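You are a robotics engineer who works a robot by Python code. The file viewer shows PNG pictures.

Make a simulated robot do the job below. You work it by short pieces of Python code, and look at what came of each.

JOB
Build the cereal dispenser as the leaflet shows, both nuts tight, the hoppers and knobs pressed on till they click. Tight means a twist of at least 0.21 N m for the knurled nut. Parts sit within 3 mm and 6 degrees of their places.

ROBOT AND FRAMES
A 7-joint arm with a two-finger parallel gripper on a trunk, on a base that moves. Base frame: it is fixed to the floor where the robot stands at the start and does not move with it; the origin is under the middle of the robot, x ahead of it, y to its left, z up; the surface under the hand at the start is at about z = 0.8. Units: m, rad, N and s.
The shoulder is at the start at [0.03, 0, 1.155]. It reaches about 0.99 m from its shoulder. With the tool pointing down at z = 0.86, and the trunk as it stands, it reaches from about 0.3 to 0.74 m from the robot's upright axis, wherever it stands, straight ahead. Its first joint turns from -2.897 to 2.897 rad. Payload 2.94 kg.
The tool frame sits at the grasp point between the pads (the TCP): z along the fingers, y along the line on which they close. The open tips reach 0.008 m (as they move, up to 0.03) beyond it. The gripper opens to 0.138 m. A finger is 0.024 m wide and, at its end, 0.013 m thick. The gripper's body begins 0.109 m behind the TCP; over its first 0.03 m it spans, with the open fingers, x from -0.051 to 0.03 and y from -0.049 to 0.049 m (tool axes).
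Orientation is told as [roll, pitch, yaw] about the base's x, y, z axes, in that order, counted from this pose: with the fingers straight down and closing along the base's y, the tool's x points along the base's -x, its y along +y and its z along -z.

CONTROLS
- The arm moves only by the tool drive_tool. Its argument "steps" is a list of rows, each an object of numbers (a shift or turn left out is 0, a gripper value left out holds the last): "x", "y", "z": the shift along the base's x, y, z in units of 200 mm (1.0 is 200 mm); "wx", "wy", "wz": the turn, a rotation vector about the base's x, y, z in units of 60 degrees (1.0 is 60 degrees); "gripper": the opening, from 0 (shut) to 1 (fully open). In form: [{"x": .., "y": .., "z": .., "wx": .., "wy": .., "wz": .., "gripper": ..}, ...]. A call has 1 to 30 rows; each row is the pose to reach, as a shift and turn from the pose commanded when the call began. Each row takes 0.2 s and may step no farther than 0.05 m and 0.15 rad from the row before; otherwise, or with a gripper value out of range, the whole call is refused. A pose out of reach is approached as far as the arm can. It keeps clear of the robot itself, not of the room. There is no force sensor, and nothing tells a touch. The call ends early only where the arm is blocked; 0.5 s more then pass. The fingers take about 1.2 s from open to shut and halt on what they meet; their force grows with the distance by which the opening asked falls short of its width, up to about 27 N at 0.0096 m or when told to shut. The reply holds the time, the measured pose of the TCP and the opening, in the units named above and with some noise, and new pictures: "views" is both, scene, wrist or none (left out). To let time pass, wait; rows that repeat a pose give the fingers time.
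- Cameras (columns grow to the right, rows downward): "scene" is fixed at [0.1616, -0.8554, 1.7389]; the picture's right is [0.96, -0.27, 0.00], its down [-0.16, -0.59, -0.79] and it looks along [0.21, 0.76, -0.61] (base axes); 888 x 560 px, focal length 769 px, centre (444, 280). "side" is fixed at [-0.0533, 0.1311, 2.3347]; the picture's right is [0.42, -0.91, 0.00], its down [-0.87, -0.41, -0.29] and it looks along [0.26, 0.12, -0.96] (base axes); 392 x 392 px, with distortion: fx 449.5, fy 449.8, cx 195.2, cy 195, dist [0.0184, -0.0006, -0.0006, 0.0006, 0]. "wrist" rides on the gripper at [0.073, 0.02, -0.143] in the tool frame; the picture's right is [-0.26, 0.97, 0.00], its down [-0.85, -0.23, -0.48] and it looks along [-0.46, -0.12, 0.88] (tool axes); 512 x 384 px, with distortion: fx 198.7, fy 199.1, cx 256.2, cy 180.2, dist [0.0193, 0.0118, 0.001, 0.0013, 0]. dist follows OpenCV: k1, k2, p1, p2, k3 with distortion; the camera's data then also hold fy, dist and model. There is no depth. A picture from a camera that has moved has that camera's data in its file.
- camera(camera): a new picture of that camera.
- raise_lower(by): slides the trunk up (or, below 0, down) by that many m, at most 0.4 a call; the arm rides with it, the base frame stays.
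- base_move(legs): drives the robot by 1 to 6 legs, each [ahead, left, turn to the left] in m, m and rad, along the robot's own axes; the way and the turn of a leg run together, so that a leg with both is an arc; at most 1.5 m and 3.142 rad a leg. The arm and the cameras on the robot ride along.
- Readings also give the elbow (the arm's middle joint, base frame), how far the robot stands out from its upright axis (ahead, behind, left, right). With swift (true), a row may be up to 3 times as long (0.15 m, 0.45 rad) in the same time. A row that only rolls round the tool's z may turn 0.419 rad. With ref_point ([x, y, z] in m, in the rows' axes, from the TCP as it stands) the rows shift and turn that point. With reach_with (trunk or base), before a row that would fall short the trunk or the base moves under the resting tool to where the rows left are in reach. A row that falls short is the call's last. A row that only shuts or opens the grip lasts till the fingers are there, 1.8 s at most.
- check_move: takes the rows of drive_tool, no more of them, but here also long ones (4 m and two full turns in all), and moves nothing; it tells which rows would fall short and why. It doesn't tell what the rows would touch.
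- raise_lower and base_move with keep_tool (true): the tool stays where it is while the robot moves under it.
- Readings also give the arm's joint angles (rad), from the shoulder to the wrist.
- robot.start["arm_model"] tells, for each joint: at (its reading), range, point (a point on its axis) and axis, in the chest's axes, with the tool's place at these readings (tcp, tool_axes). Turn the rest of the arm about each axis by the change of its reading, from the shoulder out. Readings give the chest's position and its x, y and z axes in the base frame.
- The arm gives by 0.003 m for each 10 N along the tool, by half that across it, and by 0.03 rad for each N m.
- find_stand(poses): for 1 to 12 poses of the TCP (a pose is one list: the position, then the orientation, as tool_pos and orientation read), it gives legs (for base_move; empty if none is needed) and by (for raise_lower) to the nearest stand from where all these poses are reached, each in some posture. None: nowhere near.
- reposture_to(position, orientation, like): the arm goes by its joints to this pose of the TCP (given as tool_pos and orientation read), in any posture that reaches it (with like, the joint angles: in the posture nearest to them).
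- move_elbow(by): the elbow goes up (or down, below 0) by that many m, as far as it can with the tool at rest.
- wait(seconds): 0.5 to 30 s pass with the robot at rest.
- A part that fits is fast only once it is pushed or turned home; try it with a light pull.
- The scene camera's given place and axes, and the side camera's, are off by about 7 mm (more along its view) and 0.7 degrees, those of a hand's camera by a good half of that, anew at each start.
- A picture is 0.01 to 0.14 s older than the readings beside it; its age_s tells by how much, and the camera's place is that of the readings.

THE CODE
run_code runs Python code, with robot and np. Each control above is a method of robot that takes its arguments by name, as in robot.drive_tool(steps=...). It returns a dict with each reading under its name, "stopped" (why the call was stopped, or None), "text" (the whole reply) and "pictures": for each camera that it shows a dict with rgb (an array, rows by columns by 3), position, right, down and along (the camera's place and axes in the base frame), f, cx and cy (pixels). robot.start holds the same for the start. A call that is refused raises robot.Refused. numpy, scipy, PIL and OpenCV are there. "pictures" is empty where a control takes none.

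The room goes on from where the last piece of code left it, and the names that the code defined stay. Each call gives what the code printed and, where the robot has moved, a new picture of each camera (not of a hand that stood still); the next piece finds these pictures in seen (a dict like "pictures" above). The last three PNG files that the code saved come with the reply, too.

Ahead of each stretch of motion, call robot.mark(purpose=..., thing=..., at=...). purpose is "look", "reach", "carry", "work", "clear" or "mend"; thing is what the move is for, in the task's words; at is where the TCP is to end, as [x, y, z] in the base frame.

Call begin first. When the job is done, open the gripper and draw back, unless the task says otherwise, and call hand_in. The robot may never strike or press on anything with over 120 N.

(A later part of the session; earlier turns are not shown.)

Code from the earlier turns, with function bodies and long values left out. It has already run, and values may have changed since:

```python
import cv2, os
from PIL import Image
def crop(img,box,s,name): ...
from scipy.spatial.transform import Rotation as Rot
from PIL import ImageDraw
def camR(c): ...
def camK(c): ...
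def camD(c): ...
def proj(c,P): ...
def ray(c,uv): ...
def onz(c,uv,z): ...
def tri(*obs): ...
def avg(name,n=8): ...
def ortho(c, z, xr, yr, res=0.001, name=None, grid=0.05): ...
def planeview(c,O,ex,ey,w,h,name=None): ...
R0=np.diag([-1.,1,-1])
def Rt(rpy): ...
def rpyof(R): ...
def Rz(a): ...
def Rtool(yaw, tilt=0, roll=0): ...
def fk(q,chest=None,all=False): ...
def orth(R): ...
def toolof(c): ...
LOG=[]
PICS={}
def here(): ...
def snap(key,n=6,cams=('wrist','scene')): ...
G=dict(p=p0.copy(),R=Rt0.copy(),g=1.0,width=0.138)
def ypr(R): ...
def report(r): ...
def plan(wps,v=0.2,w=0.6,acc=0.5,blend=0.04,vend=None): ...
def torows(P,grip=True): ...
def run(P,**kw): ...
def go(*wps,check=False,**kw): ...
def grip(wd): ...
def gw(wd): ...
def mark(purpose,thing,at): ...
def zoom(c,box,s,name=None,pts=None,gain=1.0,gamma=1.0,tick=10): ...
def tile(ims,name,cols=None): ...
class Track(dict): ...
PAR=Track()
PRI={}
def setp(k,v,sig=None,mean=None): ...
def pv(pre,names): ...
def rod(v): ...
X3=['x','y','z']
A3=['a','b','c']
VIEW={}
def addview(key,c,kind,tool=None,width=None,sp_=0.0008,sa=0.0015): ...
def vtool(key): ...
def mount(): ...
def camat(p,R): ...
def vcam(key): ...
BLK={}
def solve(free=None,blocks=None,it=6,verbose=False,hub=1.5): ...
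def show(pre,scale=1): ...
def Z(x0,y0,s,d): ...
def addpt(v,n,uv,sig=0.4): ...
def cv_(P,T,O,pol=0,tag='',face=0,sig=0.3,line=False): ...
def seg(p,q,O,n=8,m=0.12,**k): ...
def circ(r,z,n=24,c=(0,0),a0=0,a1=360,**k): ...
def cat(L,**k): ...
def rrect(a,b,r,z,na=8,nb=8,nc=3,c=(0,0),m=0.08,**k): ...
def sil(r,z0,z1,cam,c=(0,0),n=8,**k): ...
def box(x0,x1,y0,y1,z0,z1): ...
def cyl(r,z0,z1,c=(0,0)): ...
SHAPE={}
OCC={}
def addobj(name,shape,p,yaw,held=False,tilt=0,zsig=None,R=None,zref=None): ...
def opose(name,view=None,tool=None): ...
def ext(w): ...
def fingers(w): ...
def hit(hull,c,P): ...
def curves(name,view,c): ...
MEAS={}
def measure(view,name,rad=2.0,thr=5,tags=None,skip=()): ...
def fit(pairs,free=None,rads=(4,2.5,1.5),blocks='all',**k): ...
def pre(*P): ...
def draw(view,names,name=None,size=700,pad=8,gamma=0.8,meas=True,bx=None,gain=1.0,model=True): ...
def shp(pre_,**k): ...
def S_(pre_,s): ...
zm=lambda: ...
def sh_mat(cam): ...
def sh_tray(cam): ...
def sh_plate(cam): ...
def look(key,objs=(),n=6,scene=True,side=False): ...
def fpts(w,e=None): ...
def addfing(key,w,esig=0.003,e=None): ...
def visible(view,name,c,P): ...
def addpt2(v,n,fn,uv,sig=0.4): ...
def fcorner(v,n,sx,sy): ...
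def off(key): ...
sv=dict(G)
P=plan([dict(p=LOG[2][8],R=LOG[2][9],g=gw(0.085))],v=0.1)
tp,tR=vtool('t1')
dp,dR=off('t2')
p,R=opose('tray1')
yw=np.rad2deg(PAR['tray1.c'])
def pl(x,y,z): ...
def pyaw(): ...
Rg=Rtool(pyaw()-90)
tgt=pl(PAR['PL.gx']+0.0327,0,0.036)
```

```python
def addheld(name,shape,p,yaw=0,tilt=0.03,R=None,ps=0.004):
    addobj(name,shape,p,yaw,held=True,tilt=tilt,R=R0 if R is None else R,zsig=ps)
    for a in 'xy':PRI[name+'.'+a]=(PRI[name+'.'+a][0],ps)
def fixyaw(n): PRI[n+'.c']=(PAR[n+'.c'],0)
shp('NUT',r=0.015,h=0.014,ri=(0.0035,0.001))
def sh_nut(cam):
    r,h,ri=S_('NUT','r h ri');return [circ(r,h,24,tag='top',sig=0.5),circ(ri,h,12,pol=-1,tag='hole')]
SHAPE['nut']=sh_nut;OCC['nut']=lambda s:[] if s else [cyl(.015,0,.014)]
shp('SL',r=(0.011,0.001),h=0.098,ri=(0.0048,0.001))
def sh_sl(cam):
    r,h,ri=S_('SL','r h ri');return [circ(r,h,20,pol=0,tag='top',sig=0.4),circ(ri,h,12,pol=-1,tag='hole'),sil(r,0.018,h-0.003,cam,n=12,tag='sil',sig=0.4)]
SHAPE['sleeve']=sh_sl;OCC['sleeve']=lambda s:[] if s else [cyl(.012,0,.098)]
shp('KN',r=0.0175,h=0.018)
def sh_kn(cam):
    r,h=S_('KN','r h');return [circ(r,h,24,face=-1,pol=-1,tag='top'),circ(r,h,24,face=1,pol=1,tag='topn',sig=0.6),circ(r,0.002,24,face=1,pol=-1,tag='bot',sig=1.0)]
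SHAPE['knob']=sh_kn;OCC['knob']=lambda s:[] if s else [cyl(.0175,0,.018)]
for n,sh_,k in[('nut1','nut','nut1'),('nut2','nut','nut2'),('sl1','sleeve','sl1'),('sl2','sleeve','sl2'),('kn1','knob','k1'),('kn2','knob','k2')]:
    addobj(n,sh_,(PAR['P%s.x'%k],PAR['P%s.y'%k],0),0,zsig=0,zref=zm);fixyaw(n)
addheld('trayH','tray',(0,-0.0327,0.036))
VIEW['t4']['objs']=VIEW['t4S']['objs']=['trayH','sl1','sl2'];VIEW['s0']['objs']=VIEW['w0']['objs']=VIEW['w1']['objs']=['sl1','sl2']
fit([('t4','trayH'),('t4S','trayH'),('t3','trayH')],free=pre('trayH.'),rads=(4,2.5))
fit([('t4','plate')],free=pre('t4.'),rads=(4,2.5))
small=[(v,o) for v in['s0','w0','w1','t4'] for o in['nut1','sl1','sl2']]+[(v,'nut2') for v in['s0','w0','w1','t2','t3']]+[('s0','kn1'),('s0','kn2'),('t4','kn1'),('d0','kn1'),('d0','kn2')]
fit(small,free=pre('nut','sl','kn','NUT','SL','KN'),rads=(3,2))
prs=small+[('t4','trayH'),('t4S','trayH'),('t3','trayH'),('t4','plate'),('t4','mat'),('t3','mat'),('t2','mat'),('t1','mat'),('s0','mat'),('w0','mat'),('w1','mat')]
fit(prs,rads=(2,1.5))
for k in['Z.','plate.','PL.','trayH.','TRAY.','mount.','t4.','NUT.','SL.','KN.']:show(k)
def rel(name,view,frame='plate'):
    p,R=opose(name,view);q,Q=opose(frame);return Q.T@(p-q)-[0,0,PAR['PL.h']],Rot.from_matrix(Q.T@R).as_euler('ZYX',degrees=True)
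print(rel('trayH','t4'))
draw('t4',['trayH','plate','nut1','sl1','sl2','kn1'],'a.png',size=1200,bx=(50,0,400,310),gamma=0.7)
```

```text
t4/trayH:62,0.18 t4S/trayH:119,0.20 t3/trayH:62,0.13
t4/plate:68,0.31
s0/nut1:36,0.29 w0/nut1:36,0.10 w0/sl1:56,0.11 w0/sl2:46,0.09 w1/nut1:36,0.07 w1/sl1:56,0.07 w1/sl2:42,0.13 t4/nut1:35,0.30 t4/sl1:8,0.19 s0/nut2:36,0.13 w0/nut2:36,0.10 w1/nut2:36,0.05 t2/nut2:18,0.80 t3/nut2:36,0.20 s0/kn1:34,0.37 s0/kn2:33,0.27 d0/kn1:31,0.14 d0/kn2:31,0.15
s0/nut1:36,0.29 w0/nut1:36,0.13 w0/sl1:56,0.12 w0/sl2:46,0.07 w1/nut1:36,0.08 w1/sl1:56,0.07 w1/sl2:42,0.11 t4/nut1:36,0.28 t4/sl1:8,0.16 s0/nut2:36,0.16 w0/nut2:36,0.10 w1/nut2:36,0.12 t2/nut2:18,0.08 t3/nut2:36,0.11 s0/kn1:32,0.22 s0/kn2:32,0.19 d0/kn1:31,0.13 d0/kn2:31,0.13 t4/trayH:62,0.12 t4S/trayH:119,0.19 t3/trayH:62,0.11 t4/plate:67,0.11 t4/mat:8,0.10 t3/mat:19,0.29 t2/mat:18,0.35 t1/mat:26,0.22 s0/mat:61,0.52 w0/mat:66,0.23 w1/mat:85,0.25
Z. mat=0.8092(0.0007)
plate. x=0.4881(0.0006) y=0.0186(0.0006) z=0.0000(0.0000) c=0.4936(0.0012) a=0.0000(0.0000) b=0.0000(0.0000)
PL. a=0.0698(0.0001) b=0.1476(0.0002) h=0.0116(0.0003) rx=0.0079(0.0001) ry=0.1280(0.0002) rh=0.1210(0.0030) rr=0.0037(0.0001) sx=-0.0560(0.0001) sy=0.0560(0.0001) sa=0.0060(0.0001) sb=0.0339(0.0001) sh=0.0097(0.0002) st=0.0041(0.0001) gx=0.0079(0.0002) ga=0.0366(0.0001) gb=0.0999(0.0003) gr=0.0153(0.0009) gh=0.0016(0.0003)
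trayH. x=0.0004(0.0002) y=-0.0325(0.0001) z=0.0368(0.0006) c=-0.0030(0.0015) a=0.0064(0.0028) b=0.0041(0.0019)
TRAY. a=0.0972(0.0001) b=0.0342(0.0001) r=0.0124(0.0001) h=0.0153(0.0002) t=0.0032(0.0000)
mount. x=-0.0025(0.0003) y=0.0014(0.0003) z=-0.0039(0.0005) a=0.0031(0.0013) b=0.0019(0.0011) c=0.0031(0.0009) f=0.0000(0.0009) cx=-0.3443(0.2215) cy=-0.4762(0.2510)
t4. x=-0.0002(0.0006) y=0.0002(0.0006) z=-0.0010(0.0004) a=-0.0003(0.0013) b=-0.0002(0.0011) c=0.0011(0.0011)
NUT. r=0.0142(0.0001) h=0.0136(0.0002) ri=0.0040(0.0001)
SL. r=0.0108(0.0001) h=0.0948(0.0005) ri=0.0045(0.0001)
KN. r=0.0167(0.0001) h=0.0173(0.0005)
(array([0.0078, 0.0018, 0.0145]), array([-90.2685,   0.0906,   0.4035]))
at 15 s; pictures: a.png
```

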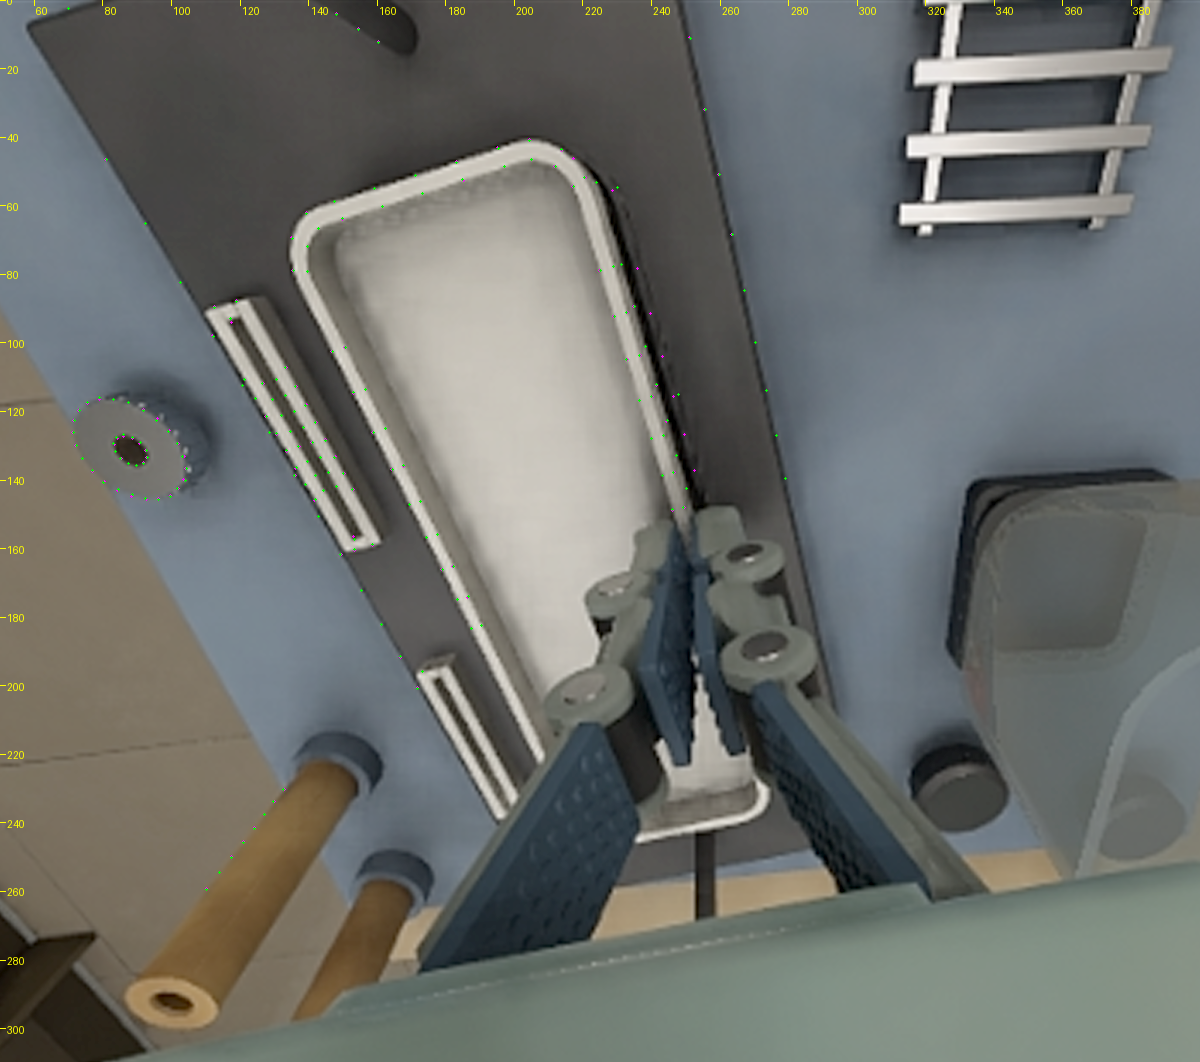

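```python
def fingers(w):
    e=ext(w);h=w/2;L=[]
    for s in(1,-1):
        L.append(box(-.0135,.0135,s*(h-.0005),s*(h+.015),e-.033,e+.001));L.append(box(-.016,.016,s*(h-.0005),s*(h+.024),e-.072,e-.028))
        L.append(np.vstack([box(-.015,.015,s*(h+.003),s*(h+.024),e-.075,e-.06),box(-.015,.015,s*.022,s*.046,-.115,-.11)]))
    return L
def ext(w): return float(np.interp(w,[0,0.03,0.05,0.07,0.1,0.138],[0.030,0.0305,0.030,0.028,0.0226,0.008]))
def toward(name,view,tp,tR=None):
    p,R=opose(name,view);pc,Rc=PICS[view]['est']['cmd'];D=np.eye(3) if tR is None else tR@R.T
    return dict(p=np.array(tp)+D@(pc-p),R=D@Rc)
def plR(a=0): return Rz(pyaw()+a)
k=toward('trayH','t4',pl(0.008,0,-0.0003),plR(-90))
mark('carry','drip tray',k['p'])
go(dict(p=k['p']+[0,0,0.008],R=k['R']),k,v=0.03,blend=0.004)
s=look('t5',['trayH'])
fit([('t5','plate')],free=pre('t5.'),rads=(3,2))
addheld('trayH2','tray',pv('trayH.',X3));fit([('t5','trayH2'),('t5S','trayH2')],free=pre('trayH2.'),rads=(3,1.5))
print(rel('trayH2','t5'));show('trayH2.')
```

```text
t 15.6 stop None | p [0.5242 0.0384 0.8602] ypr [-61.51   0.1   -0.53] | err mm [-0.6  1.   2.9] deg [-0.07  0.1  -0.12] | w 0.0027 | q [-0.089, 0.927, -0.442, 1.494, 0.468, 0.831, 0.557] chest z 1.1556
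t5 cam [-0.6  1.   2.9] [-0.07  0.1  -0.12] read [-1.  -1.5  4.4] [-0.13  0.06 -0.14] fk [ 0.5 -0.1  4.3] [-0.23 -0.02 -0.18]
t5/plate:90,0.19
t5/trayH2:65,0.09 t5S/trayH2:100,0.19
(array([ 0.0075, -0.    ,  0.0024]), array([-89.9273,   0.0519,  -0.0374]))
trayH2. x=0.0005(0.0000) y=-0.0325(0.0001) z=0.0370(0.0001) c=-0.0030(0.0010) a=0.0075(0.0026) b=0.0054(0.0011)
at 16 s; pictures: scene, wrist, side
```

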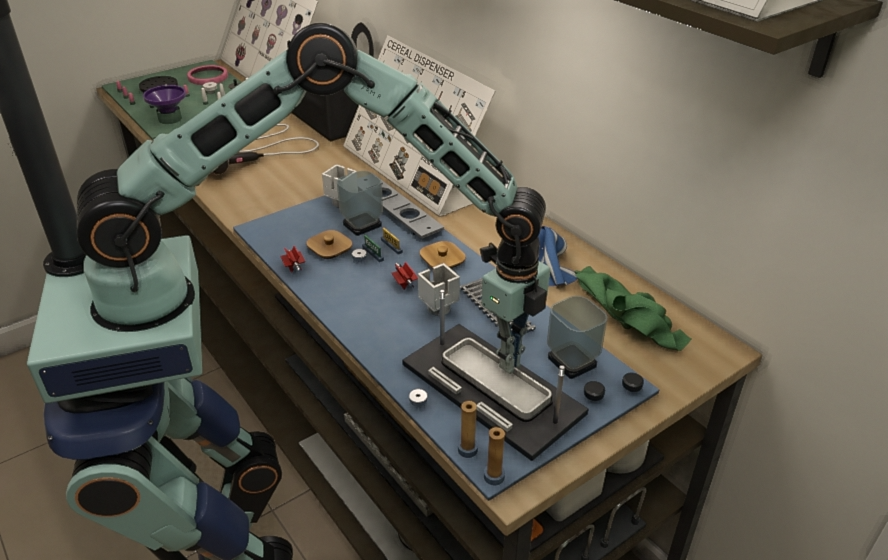

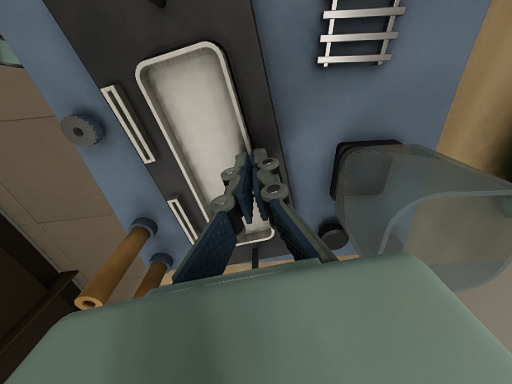

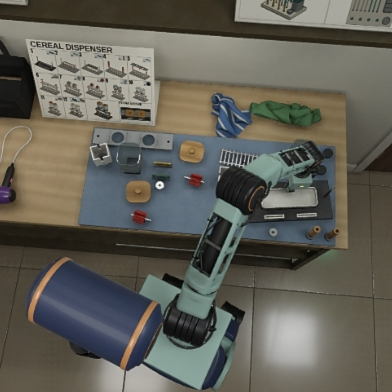

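```python
def settle(t=0.5): return report(robot.wait(seconds=t))
settle()
s=look('t6',['trayH'])
fit([('t6','plate')],free=pre('t6.'),rads=(3,2))
fit([('t6','trayH2'),('t6S','trayH2')],free=pre('trayH2.'),rads=(3,1.5))
print(rel('trayH2','t6'));show('trayH2.')
tile([draw('t6',['trayH2'],size=700,bx=(100,20,290,200),gamma=0.5,model=False),draw('t6S',['trayH2'],size=700,pad=12,gamma=0.55,model=False)],'a.png')
```

```text
t 16.1 stop None | p [0.5243 0.0383 0.8601] ypr [-61.52   0.1   -0.56] | err mm [-0.5  1.   2.9] deg [-0.08  0.13 -0.12] | w 0.0027 | q [-0.089, 0.927, -0.442, 1.494, 0.468, 0.833, 0.557] chest z 1.1555
t6 cam [-0.5  1.   2.9] [-0.08  0.13 -0.12] read [-0.9 -1.4  4.3] [-0.13  0.06 -0.14] fk [0.1 0.2 4.2] [-0.17  0.08 -0.18]
t6/plate:90,0.20
t6/trayH2:65,0.09 t6S/trayH2:98,0.19
(array([ 0.0075, -0.    ,  0.0024]), array([-89.9228,   0.0505,  -0.0926]))
trayH2. x=0.0005(0.0000) y=-0.0325(0.0000) z=0.0370(0.0001) c=-0.0029(0.0007) a=0.0069(0.0018) b=0.0053(0.0008)
at 16 s; pictures: scene, wrist, side, a.png
```

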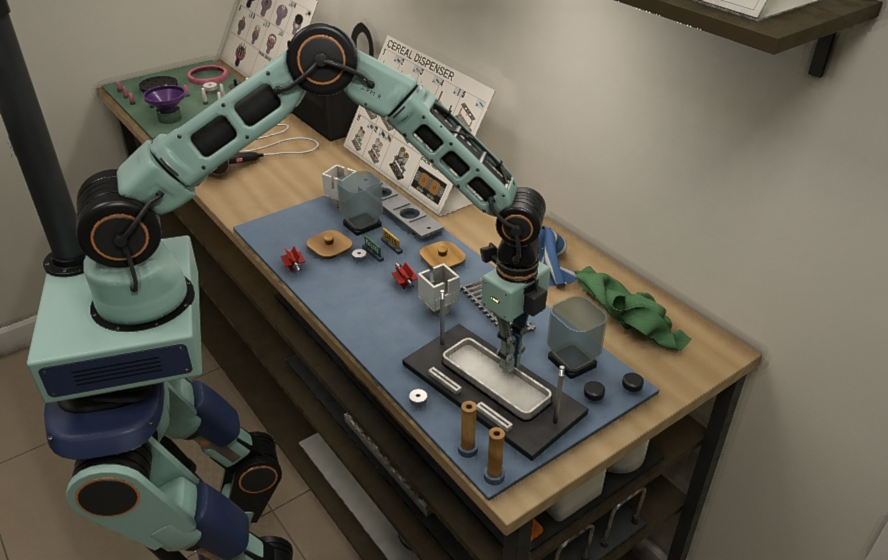

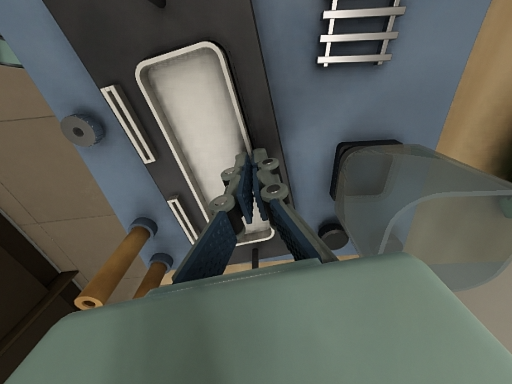

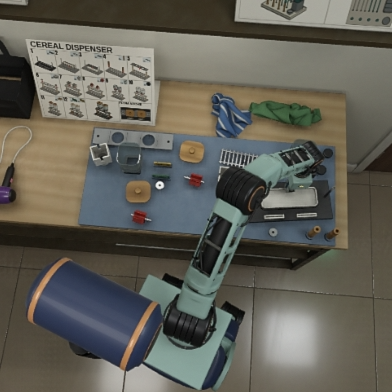

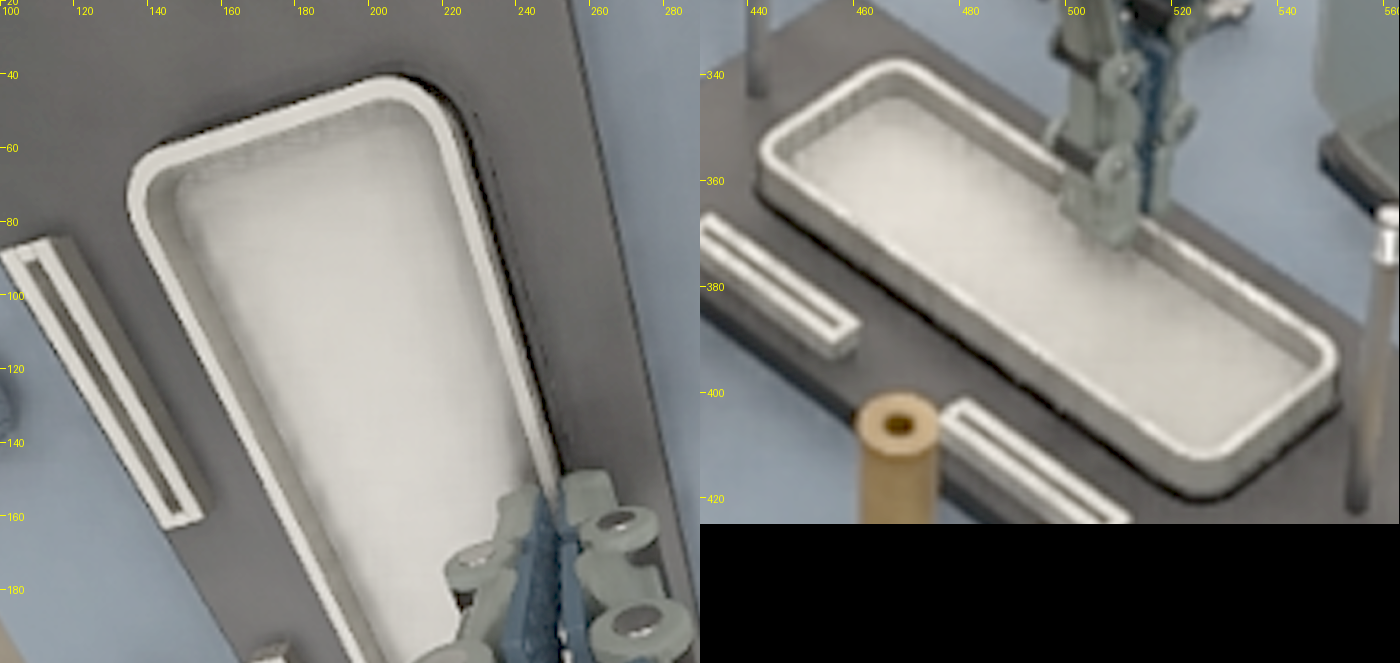

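```python
def resid_by_tag(view,name):
    key='e:%s:%s'%(view,name);idx,UV,NN,SG=MEAS[key];r=BLK[key]()*SG;c=vcam(view);C,p,R=curves(name,view,c)
    tags=np.concatenate([[cu['tag']]*len(cu['P']) for cu in C])[idx]
    print(view,name,{str(t):(int((tags==t).sum()),float(np.median(r[tags==t]).round(2))) for t in set(tags)})
for v,o in[('t4S','trayH'),('s0','tray0'),('t2S','tray1'),('t6S','trayH2'),('s0','plate'),('t6','plate')]:resid_by_tag(v,o)
def facev(view,O,ex,ey,res=0.0002,gamma=0.6):
    w=int(np.linalg.norm(ex)/res);h=int(np.linalg.norm(ey)/res);a,b=np.meshgrid(np.arange(w)/w,np.arange(h)/h);c=vcam(view)
    uv=proj(c,O+a[...,None]*ex+b[...,None]*ey).astype(np.float32);return cv2.remap(c['rgb'],uv[...,0],uv[...,1],cv2.INTER_CUBIC)
import matplotlib;matplotlib.use('Agg');import matplotlib.pyplot as plt
fig,ax=plt.subplots(1,2,figsize=(13,5))
for v,o in[('t4S','trayH'),('t6S','trayH2'),('s0','tray0')]:
    p,R=opose(o,v);im=facev(v,p+R@[-.06,-.034,.022],R@[.06,0,0],R@[0,0,-.034]);ax[0].plot(22-np.arange(im.shape[0])*.2,im.mean((1,2)),label=v)
for v in['s0','t6S','t4S']:
    im=facev(v,pl(0.008-0.034,0.06,0.024),pl(0,-.06,0)-pl(0,0,0),np.array([0,0,-.034]));ax[1].plot(24-np.arange(im.shape[0])*.2,im.mean((1,2)),label=v)
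for a in ax:a.legend();a.grid()
plt.tight_layout();plt.savefig('a.png',dpi=80);plt.close()
```

```text
t4S trayH {'bot': (26, -0.3), 'top': (48, -0.11), 'in': (45, 0.17)}
s0 tray0 {'bot': (27, 0.45), 'top': (54, -0.21), 'in': (50, 0.41)}
t2S tray1 {'bot': (27, 0.1), 'top': (48, -0.34), 'in': (46, 0.39)}
t6S trayH2 {'bot': (2, 0.26), 'top': (49, -0.13), 'in': (47, 0.21)}
s0 plate {'topn': (24, 0.21), 'rod': (36, 0.04), 'top': (28, 0.13), 'ridge': (50, -0.06), 'slot': (39, -0.1), 'bot': (23, 0.01), 'slotin': (36, 0.08)}
t6 plate {'rod': (5, -0.32), 'top': (31, -0.11), 'ridge': (5, -1.4), 'slot': (26, 0.27), 'slotin': (23, -0.08)}
Traceback (most recent call last):
  File "code25", line 10, in <module>
    import matplotlib;matplotlib.use('Agg');import matplotlib.pyplot as plt
    ^^^^^^^^^^^^^^^^^
ModuleNotFoundError: No module named 'matplotlib'
at 16 s; pictures: none, as the robot has not moved
```

```python
def plot(series,name=None,size=(650,400)):
    I=Image.new('RGB',size,(255,255,255));d=ImageDraw.Draw(I);X=np.concatenate([s[0] for s in series]);Y=np.concatenate([s[1] for s in series])
    fx=lambda x:30+(x-X.min())/(np.ptp(X)+1e-9)*(size[0]-40);fy=lambda y:size[1]-20-(y-Y.min())/(np.ptp(Y)+1e-9)*(size[1]-30)
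    stp=2 if np.ptp(X)<50 else 10
    for x in np.arange(np.ceil(X.min()/stp)*stp,X.max(),stp):d.line([fx(x),0,fx(x),size[1]-20],fill=(220,220,220));d.text((fx(x)-6,size[1]-15),'%g'%x,fill=0)
    for i,(x,y,l) in enumerate(series):
        col=[(255,0,0),(0,140,0),(0,0,255),(200,0,200),(0,0,0)][i%5];d.line(list(zip(fx(np.array(x)),fy(np.array(y)))),fill=col,width=2);d.text((35,5+12*i),l,fill=col)
    if name:I.save(name)
    return I
A=[];B=[]
for v,o in[('t4S','trayH'),('t6S','trayH2'),('s0','tray0')]:
    p,R=opose(o,v);im=facev(v,p+R@[-.06,-.034,.022],R@[.06,0,0],R@[0,0,-.034]);A.append((22-np.arange(im.shape[0])*.2,im.mean((1,2)),v))
for v in['s0','t6S','t4S']:
    im=facev(v,pl(0.008-0.034,0.06,0.024),pl(0,-.06,0)-pl(0,0,0),np.array([0,0,-.034]));B.append((24-np.arange(im.shape[0])*.2,im.mean((1,2)),v))
tile([plot(A),plot(B)],'a.png')
```

```text
at 16 s; pictures: a.png
```

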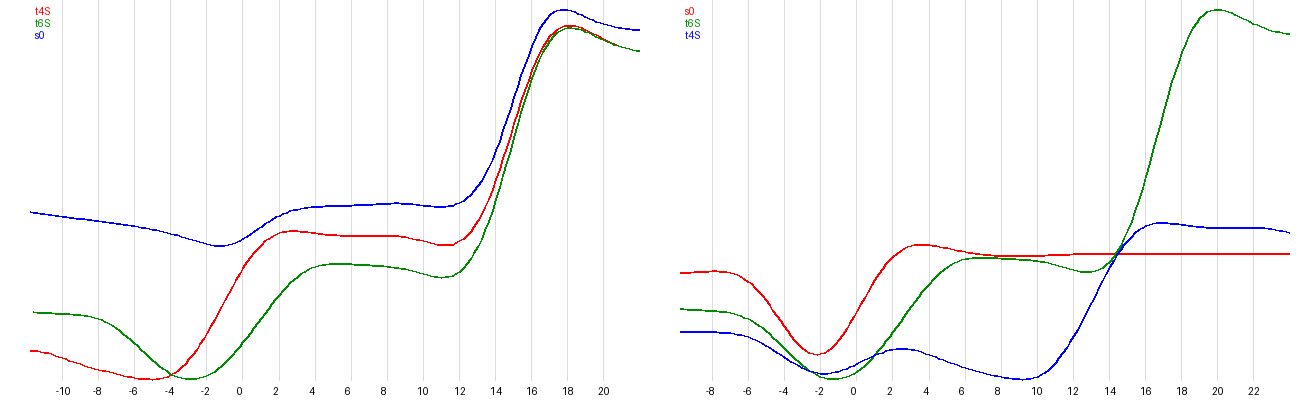

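```python
tile([ortho(vcam(v),0.816,(0.51,0.62),(0.09,0.32),0.00035,grid=0.02) for v in['s0','w0','w1','t6']],'a.png',2)
zoom(vcam('s0'),(455,270,540,345),10,'b.png')
```

```text
at 16 s; pictures: a.png, b.png
```

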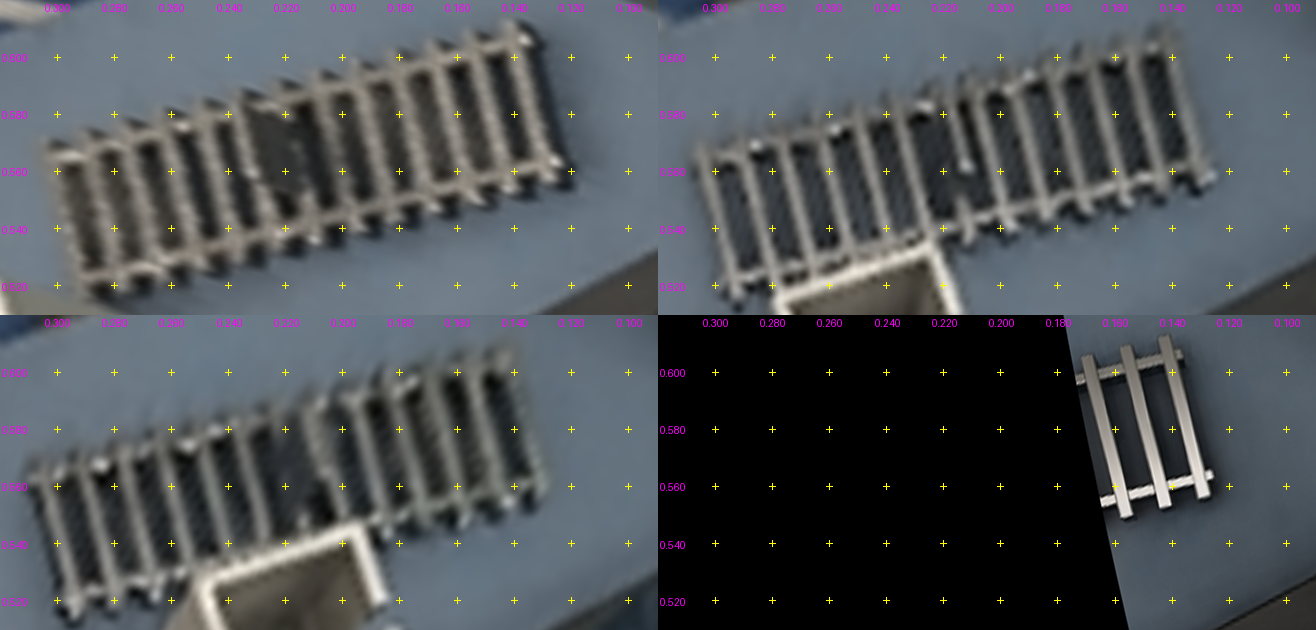

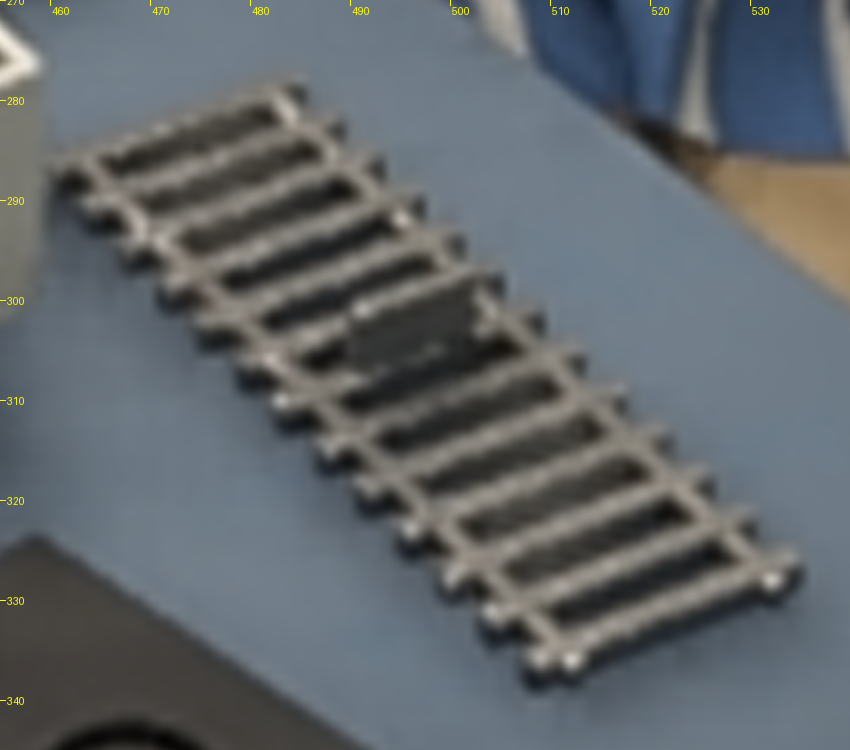

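```python
setp('TRAY.h',0.016,0.0003)
shp('GR',p=(0.01385,0.0005),a=0.029,w=(0.002,0.0005),h=0.006,rx=0.0215,rw=(0.0015,0.0005),rl=0.088,rh=0.004,ta=0.015,th=0.02)
def sh_gr(cam):
    p,a,w,h,rx,rw,rl,rh,ta,th=S_('GR','p a w h rx rw rl rh ta th');L=[];E=[]
    for i in range(-6,7):
        y=i*p
        if i: L+=[seg((-0.017,y+s*w,h),(0.017,y+s*w,h),(0,s,0),3,0.1) for s in(1,-1)]
        E+=[seg((s*a,y-w,h),(s*a,y+w,h),(s,0,0),1,0.5) for s in(1,-1)]
    Rr=[seg((s*rx+t*rw,(i+.5)*p-.001,rh),(s*rx+t*rw,(i+.5)*p+.001,rh),(t,0,0),1,0.5) for i in range(-6,6) for s in(1,-1) for t in(1,-1)]
    return [cat(L,pol=1,tag='bar',sig=0.4),cat(E,pol=1,tag='end',sig=0.6),cat(Rr,pol=1,tag='rail',sig=0.5),rrect(ta,w,0,th,4,1,0,m=0.3,tag='tab',sig=1e3)]
SHAPE['grate']=sh_gr;OCC['grate']=lambda s:[box(-.015,.015,-.002,.002,.006,.02)]
addobj('gr0','grate',(0.5655,0.2158,0),14,zsig=0,zref=zm)
fit([(v,'gr0') for v in['s0','w0','t4','t6']],free=pre('gr0','GR'),rads=(2,1.5,1.2));show('gr0.');show('GR.')
p,R=opose('gr0');yw=np.rad2deg(PAR['gr0.c'])
mark('clear','drip tray',G['p']+[0,0,0.05])
go(dict(p=G['p']+[0,0,0.003],g=gw(0.016)),v=0.01)
mark('reach','grate',[p[0],p[1],0.848])
go(dict(p=G['p']+[0,0,0.06]),dict(p=[p[0],p[1],0.92],R=Rtool(yw),g=gw(0.05)),dict(p=[p[0],p[1],0.885]),v=0.2,blend=0.03)
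s=look('g1')
```

```text
s0/gr0:142,0.25 w0/gr0:140,0.06 t4/gr0:36,0.14 t6/gr0:32,0.17
gr0. x=0.5641(0.0002) y=0.2174(0.0001) z=0.0000(0.0000) c=0.2484(0.0017) a=0.0000(0.0000) b=0.0000(0.0000)
GR. p=0.0140(0.0000) a=0.0291(0.0001) w=0.0022(0.0000) h=0.0060(0.0001) rx=0.0218(0.0001) rw=0.0018(0.0001) rl=0.0880(0.0030) rh=0.0058(0.0003) ta=0.0150(0.0030) th=0.0200(0.0030)
t 17.0 stop None | p [0.5249 0.0376 0.8604] ypr [-61.52   0.17  -0.62] | err mm [0.1 0.2 0.1] deg [-0.18  0.15 -0.13] | w 0.0159 | q [-0.089, 0.925, -0.442, 1.494, 0.468, 0.833, 0.557] chest z 1.1548
t 20.9 stop None | p [0.5625 0.2171 0.8848] ypr [14.13 -0.04 -0.14] | err mm [-1.6 -0.3 -0.2] deg [-0.15  0.01 -0.1 ] | w 0.0489 | q [-0.206, 0.902, -0.161, 1.36, 0.162, 0.89, -0.244] chest z 1.1544
g1 cam [-1.6 -0.3 -0.2] [-0.15  0.01 -0.1 ] read [-1.1  0.3  1.4] [ 0.15 -0.14  0.09] fk [ 1.  -1.3  0.8] [-0.01 -0.14 -0.06]
at 21 s; pictures: scene, wrist, side
```

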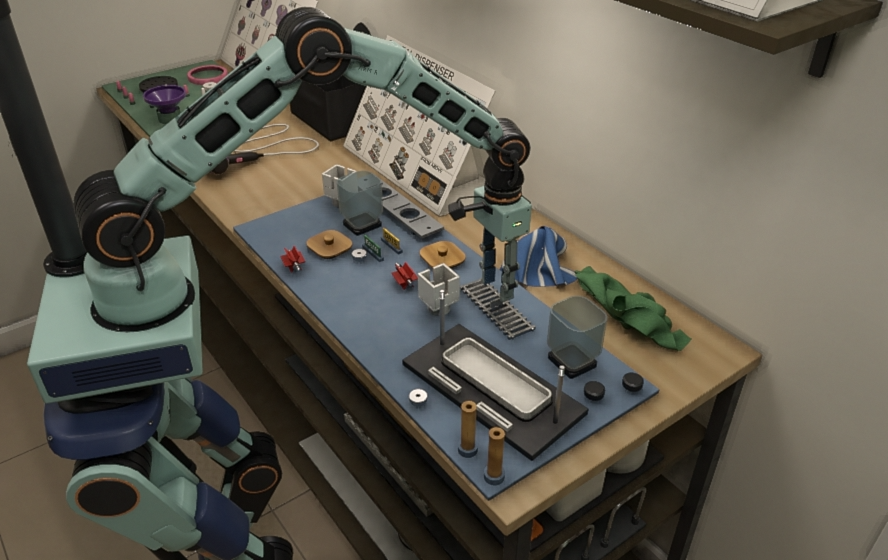

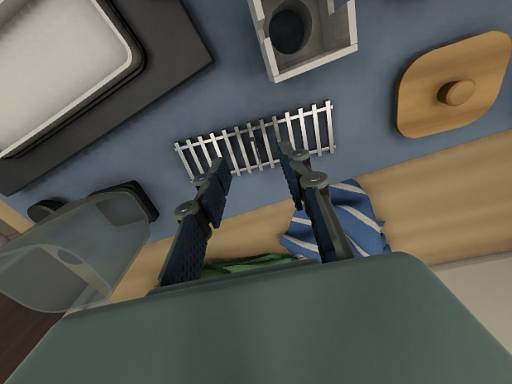

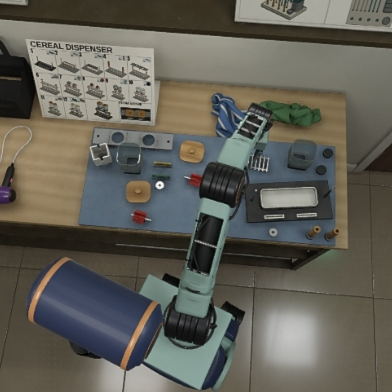

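```python
for k in list(BLK):
    if k.startswith('e:') and k.split(':')[1] in('t5','t5S'):BLK.pop(k)
addobj('trayP','tray',pl(0.008,0,0),pyaw()-90,tilt=0.03)
VIEW['g1']['objs']=VIEW['g1S']['objs']=['trayP','gr0'];VIEW['g1S']['skip']=VIEW['g1']['skip']=('ridge',);VIEW['t6']['skip']=VIEW['t4']['skip']=('ridge',)
fit([('g1','gr0'),('g1','plate')],free=pre('g1.'),rads=(2.5,2),skip=('tab',))
fit([('g1','trayP'),('g1S','trayP')],free=pre('trayP'),rads=(3,2),skip=('bot',))
fit([('g1','trayP'),('g1S','trayP'),('g1','gr0'),('g1','plate'),('t6','plate'),('t4','plate'),('g1','mat')],rads=(1.5,),skip=('bot','tab'))
print(rel('trayP',None));show('gr0.');show('g1.');show('mount.');show('Z.');show('PL.')
tile([draw('g1',['gr0'],size=800,bx=(215,100,305,190),gamma=0.6),draw('g1',['trayP','plate'],size=800,bx=(0,0,220,200),gamma=0.55)],'a.png')
```

```text
g1/gr0:104,0.19 g1/plate:46,0.63
g1/trayP:44,0.13 g1S/trayP:102,0.21
g1/trayP:44,0.11 g1S/trayP:102,0.18 g1/gr0:104,0.13 g1/plate:23,0.61 t6/plate:83,0.14 t4/plate:88,0.10 g1/mat:17,0.35
(array([0.0082, 0.0003, 0.0014]), array([-90.0056,   0.0199,   0.2787]))
gr0. x=0.5650(0.0004) y=0.2180(0.0004) z=0.0000(0.0000) c=0.2461(0.0015) a=0.0000(0.0000) b=0.0000(0.0000)
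g1. x=-0.0006(0.0004) y=-0.0010(0.0004) z=-0.0020(0.0004) a=0.0011(0.0012) b=-0.0007(0.0014) c=0.0009(0.0008)
mount. x=-0.0022(0.0003) y=0.0012(0.0002) z=-0.0038(0.0005) a=0.0019(0.0011) b=0.0035(0.0010) c=0.0026(0.0008) f=-0.0002(0.0008) cx=-0.2785(0.1773) cy=-0.4096(0.2326)
Z. mat=0.8095(0.0006)
PL. a=0.0698(0.0001) b=0.1474(0.0002) h=0.0119(0.0003) rx=0.0079(0.0001) ry=0.1280(0.0002) rh=0.1210(0.0030) rr=0.0038(0.0001) sx=-0.0560(0.0001) sy=0.0560(0.0001) sa=0.0059(0.0000) sb=0.0338(0.0001) sh=0.0095(0.0001) st=0.0039(0.0001) gx=0.0079(0.0002) ga=0.0365(0.0001) gb=0.0999(0.0002) gr=0.0154(0.0009) gh=0.0015(0.0003)
at 21 s; pictures: a.png
```

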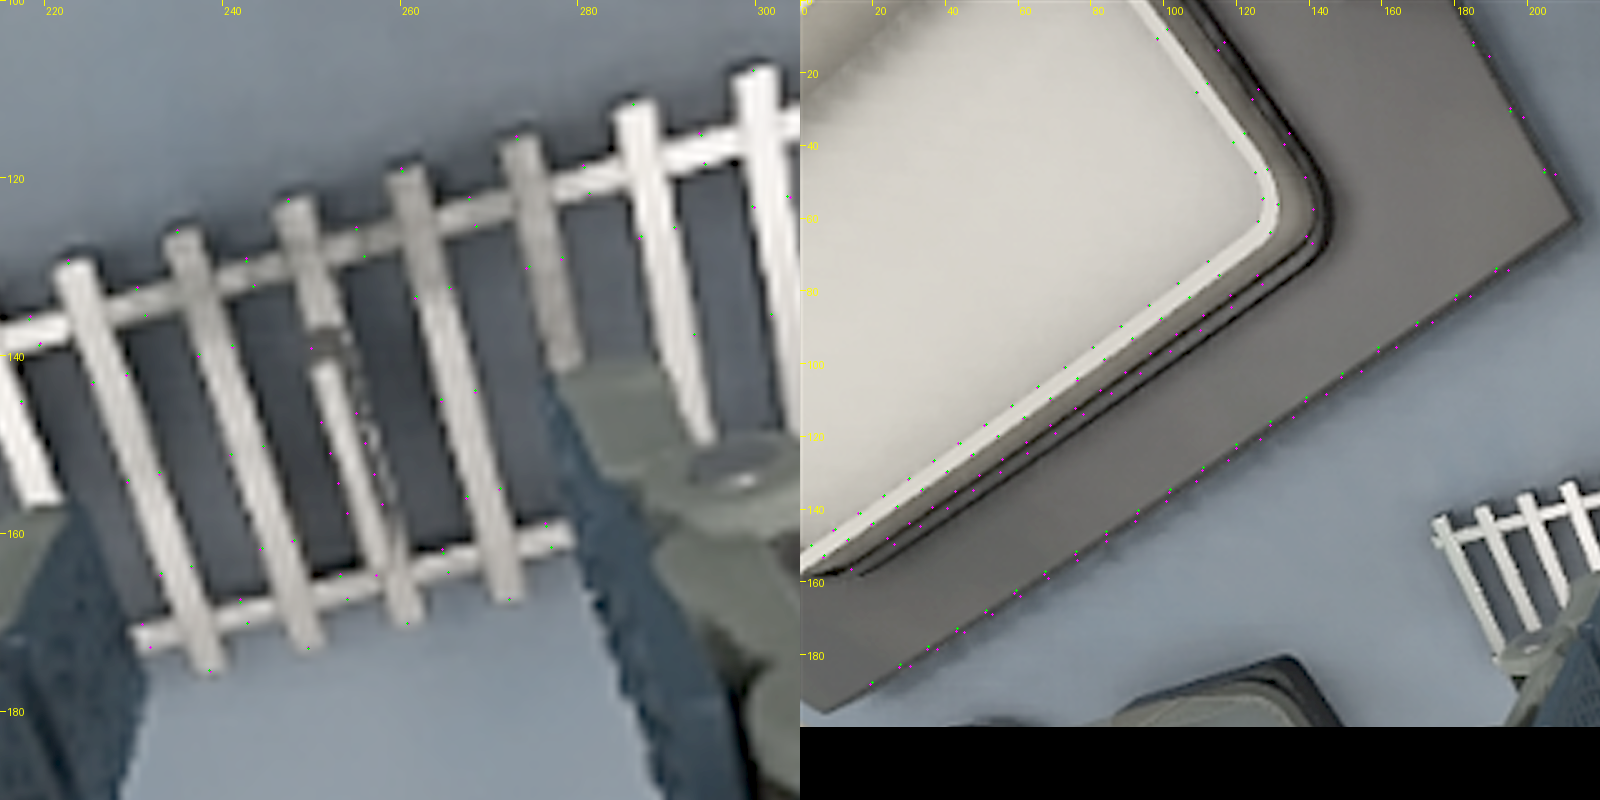

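```python
VIEW['g1']['skip']=('ridge','bot');measure('g1','plate',1.5);solve()
def aim(view,p,R):
    dp,dR=off(view);return dict(p=np.array(p)+dp,R=dR@R)
def intool(name,view):
    tp,tR=vtool(view);p,R=opose(name,view);return tR.T@(p-tp),Rot.from_matrix(R0.T@tR.T@R).as_euler('ZYX',degrees=True)
p,R=opose('gr0');yw=np.rad2deg(PAR['gr0.c'])
k=aim('g1',[p[0],p[1],zm()+0.039],Rtool(yw));print(off('g1')[0])
mark('reach','grate',k['p'])
go(k,v=0.08)
s=look('g2',['gr0'])
fit([('g2','gr0')],free=pre('g2.'),rads=(2.5,1.5),skip=('tab',));show('g2.');t_,a_=intool('gr0','g2');print(t_,a_)
if np.abs(pv('g2.',X3)).max()<0.003 and len(MEAS['e:g2:gr0'][0])>60:
    grip(0);s=look('g3')
```

```text
[0.0011 0.0015 0.0013]
t 21.9 stop None | p [0.5666 0.2187 0.8488] ypr [14.12 -0.04 -0.06] | err mm [ 0.5 -0.8 -1. ] deg [-0.01 -0.1   0.05] | w 0.0489 | q [-0.202, 0.972, -0.15, 1.34, 0.168, 0.841, -0.243] chest z 1.1544
g2 cam [ 0.5 -0.8 -1. ] [-0.01 -0.1   0.05] read [-1.5  0.4 -0.5] [ 0.19 -0.16  0.25] fk [ 1.3 -0.3 -0.4] [ 0.14 -0.18  0.11]
g2/gr0:97,0.09
g2. x=-0.0009(0.0001) y=-0.0013(0.0001) z=-0.0010(0.0002) a=-0.0000(0.0014) b=0.0000(0.0015) c=-0.0004(0.0011)
[0.0003 0.0001 0.0387] [-0.0865  0.0248 -0.0387]
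t 22.9 stop None | p [0.5666 0.2187 0.8486] ypr [14.14 -0.01 -0.07] | err mm [ 0.5 -0.7 -1.1] deg [-0.   -0.14  0.07] | w 0.0038 | q [-0.202, 0.97, -0.15, 1.342, 0.168, 0.84, -0.243] chest z 1.1544
g3 cam [ 0.5 -0.7 -1.1] [-0.   -0.14  0.07] read [-1.5  0.3 -0.6] [ 0.22 -0.27  0.25] fk [ 1.2 -0.4  0.3] [ 0.15 -0.24  0.1 ]
at 23 s; pictures: scene, wrist, side
```

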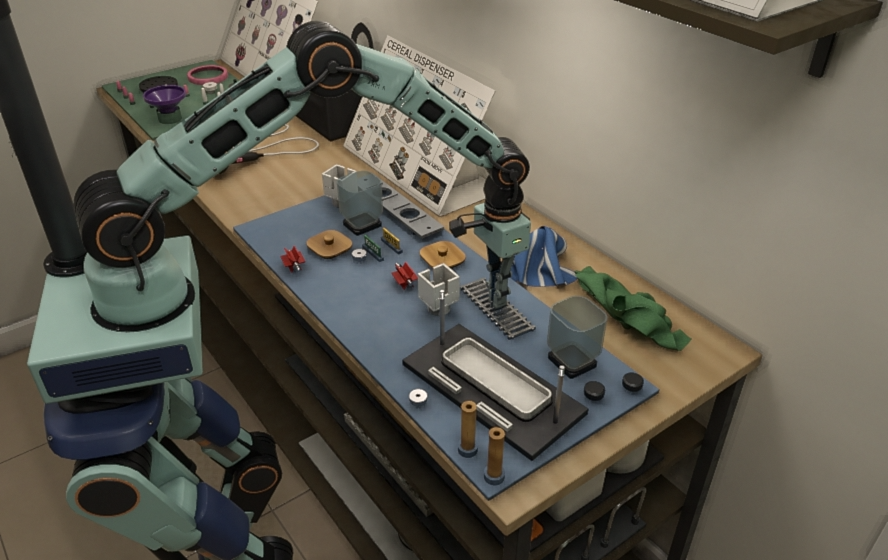

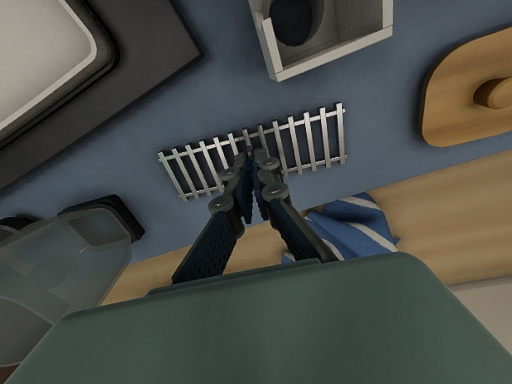

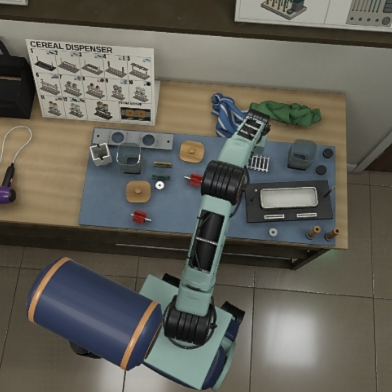

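```python
tgt=pl(0.0082,0.0003,0.039+0.004)
mark('carry','grate',tgt)
go(dict(p=[G['p'][0],G['p'][1],1.0]),dict(p=[tgt[0],tgt[1],1.0],R=Rtool(pyaw())),dict(p=tgt+[0,0,0.022]),v=0.22,blend=0.045)
s=look('g4')
addheld('grH','grate',t_);VIEW['g4']['objs']=['grH'];VIEW['g4']['skip']=('ridge','bot','tab')
fit([('g4','grH'),('g3','grH')],free=pre('grH'),rads=(2.5,1.5),skip=('tab',))
fit([('g4','plate'),('g4','trayP'),('g4','nut1')],free=pre('g4.'),rads=(3,1.5));show('g4.');show('grH.');print(rel('grH','g4'))
draw('g4',['grH','plate','trayP'],'a.png',size=1100,bx=(60,0,460,260),gamma=0.7)
```

```text
t 26.1 stop None | p [0.4981 0.0236 0.8866] ypr [28.11 -0.18 -0.29] | err mm [2.6 0.8 0.2] deg [-0.34  0.02 -0.17] | w 0.0038 | q [0.138, 0.777, -0.141, 1.609, 0.136, 0.768, -0.829] chest z 1.1546
g4 cam [2.6 0.8 0.2] [-0.34  0.02 -0.17] read [1.9 1.6 0.6] [-0.28  0.04 -0.04] fk [2.5 1.4 0.2] [-0.21  0.21 -0.11]
g4/grH:109,0.13 g3/grH:109,0.10
g4/plate:87,0.61 g4/trayP:73,0.91 g4/nut1:6,0.65
g4. x=-0.0008(0.0001) y=-0.0005(0.0001) z=-0.0006(0.0001) a=-0.0022(0.0010) b=0.0011(0.0012) c=0.0036(0.0008)
grH. x=0.0002(0.0001) y=-0.0000(0.0000) z=0.0385(0.0001) c=-0.0027(0.0012) a=-0.0002(0.0026) b=0.0023(0.0059)
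(array([0.0096, 0.    , 0.0263]), array([-0.0556,  0.4599, -0.2965]))
at 26 s; pictures: scene, wrist, side, a.png
```

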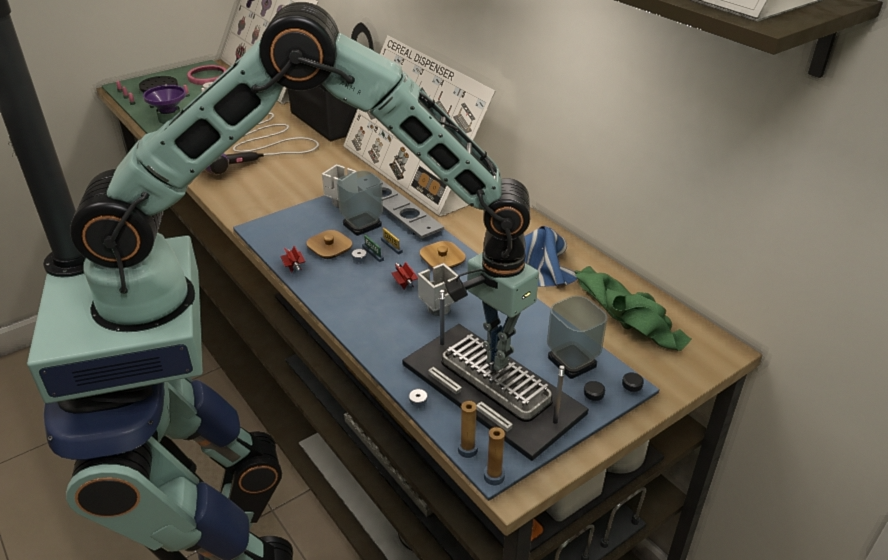

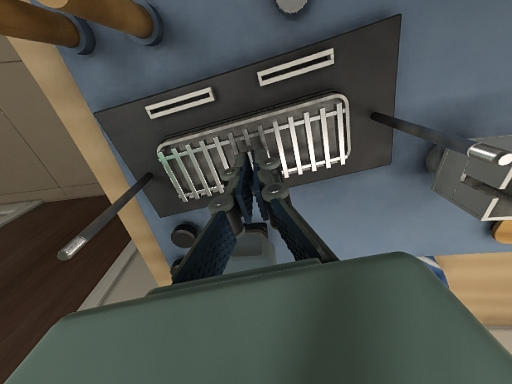

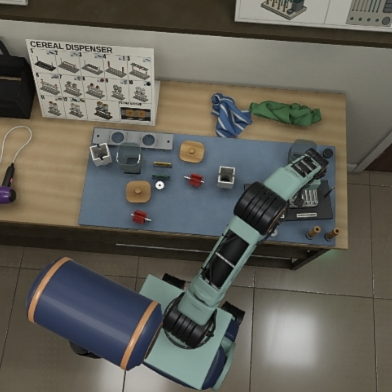

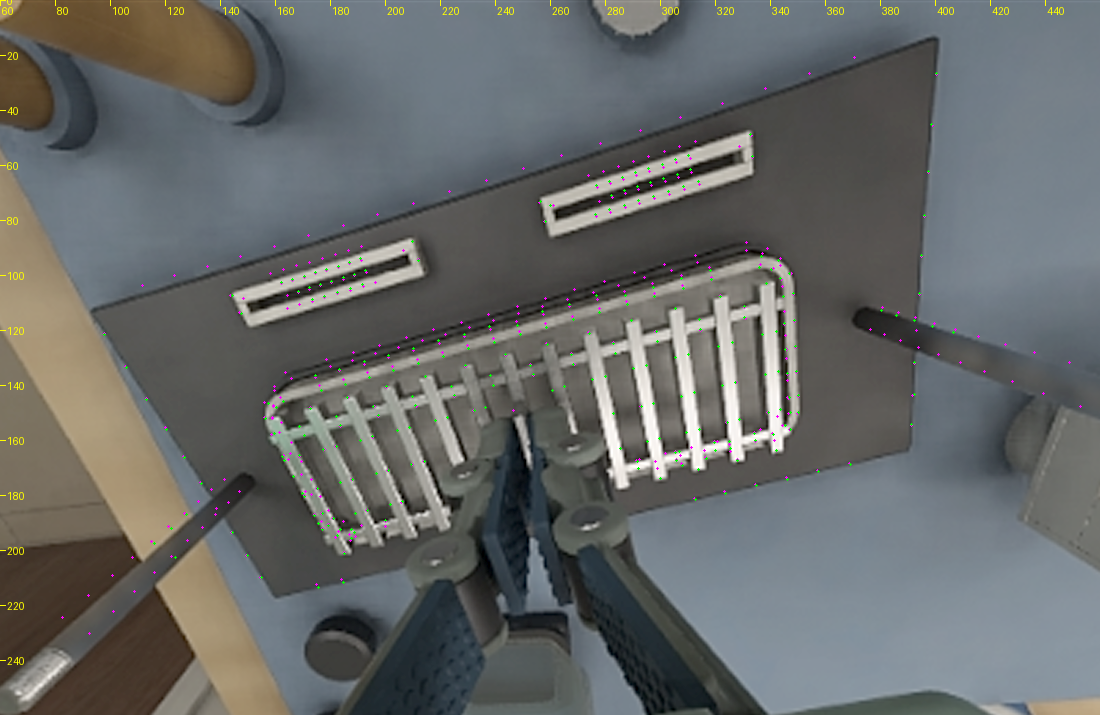

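```python
def loc(view,objs,wide=6,tags=('top','topn','rod','sil'),sp_=0.003):
    for a in X3:PRI[view+'.'+a]=(0,sp_)
    for o in objs:BLK.pop('e:%s:%s'%(view,o),None)
    prs=[(view,o) for o in objs]
    fit(prs[:1],free=pre(view+'.'),rads=(wide,3),tags=tags,blocks=None)
    fit(prs,free=pre(view+'.'),rads=(2,1.5),blocks=None)
    for a in X3:PRI[view+'.'+a]=(0,0.0012)
    show(view+'.')
for a in X3+A3:PAR['g4.'+a]=0
loc('g4',['plate','trayP','nut1','sl1','sl2','kn1'])
print(rel('grH','g4'))
draw('g4',['grH','plate','trayP','nut1','sl1','sl2','kn1'],'a.png',size=1300,bx=(30,0,512,280),gamma=0.7)
```

```text
g4/plate:82,0.15
g4/plate:159,0.12 g4/trayP:72,0.28 g4/nut1:7,0.26 g4/sl1:16,0.21 g4/sl2:10,0.05
g4. x=-0.0022(0.0000) y=-0.0018(0.0001) z=-0.0001(0.0001) a=0.0012(0.0007) b=-0.0007(0.0007) c=-0.0004(0.0002)
(array([ 0.0078, -0.0003,  0.0268]), array([-0.2817,  0.2793, -0.1724]))
at 26 s; pictures: a.png
```

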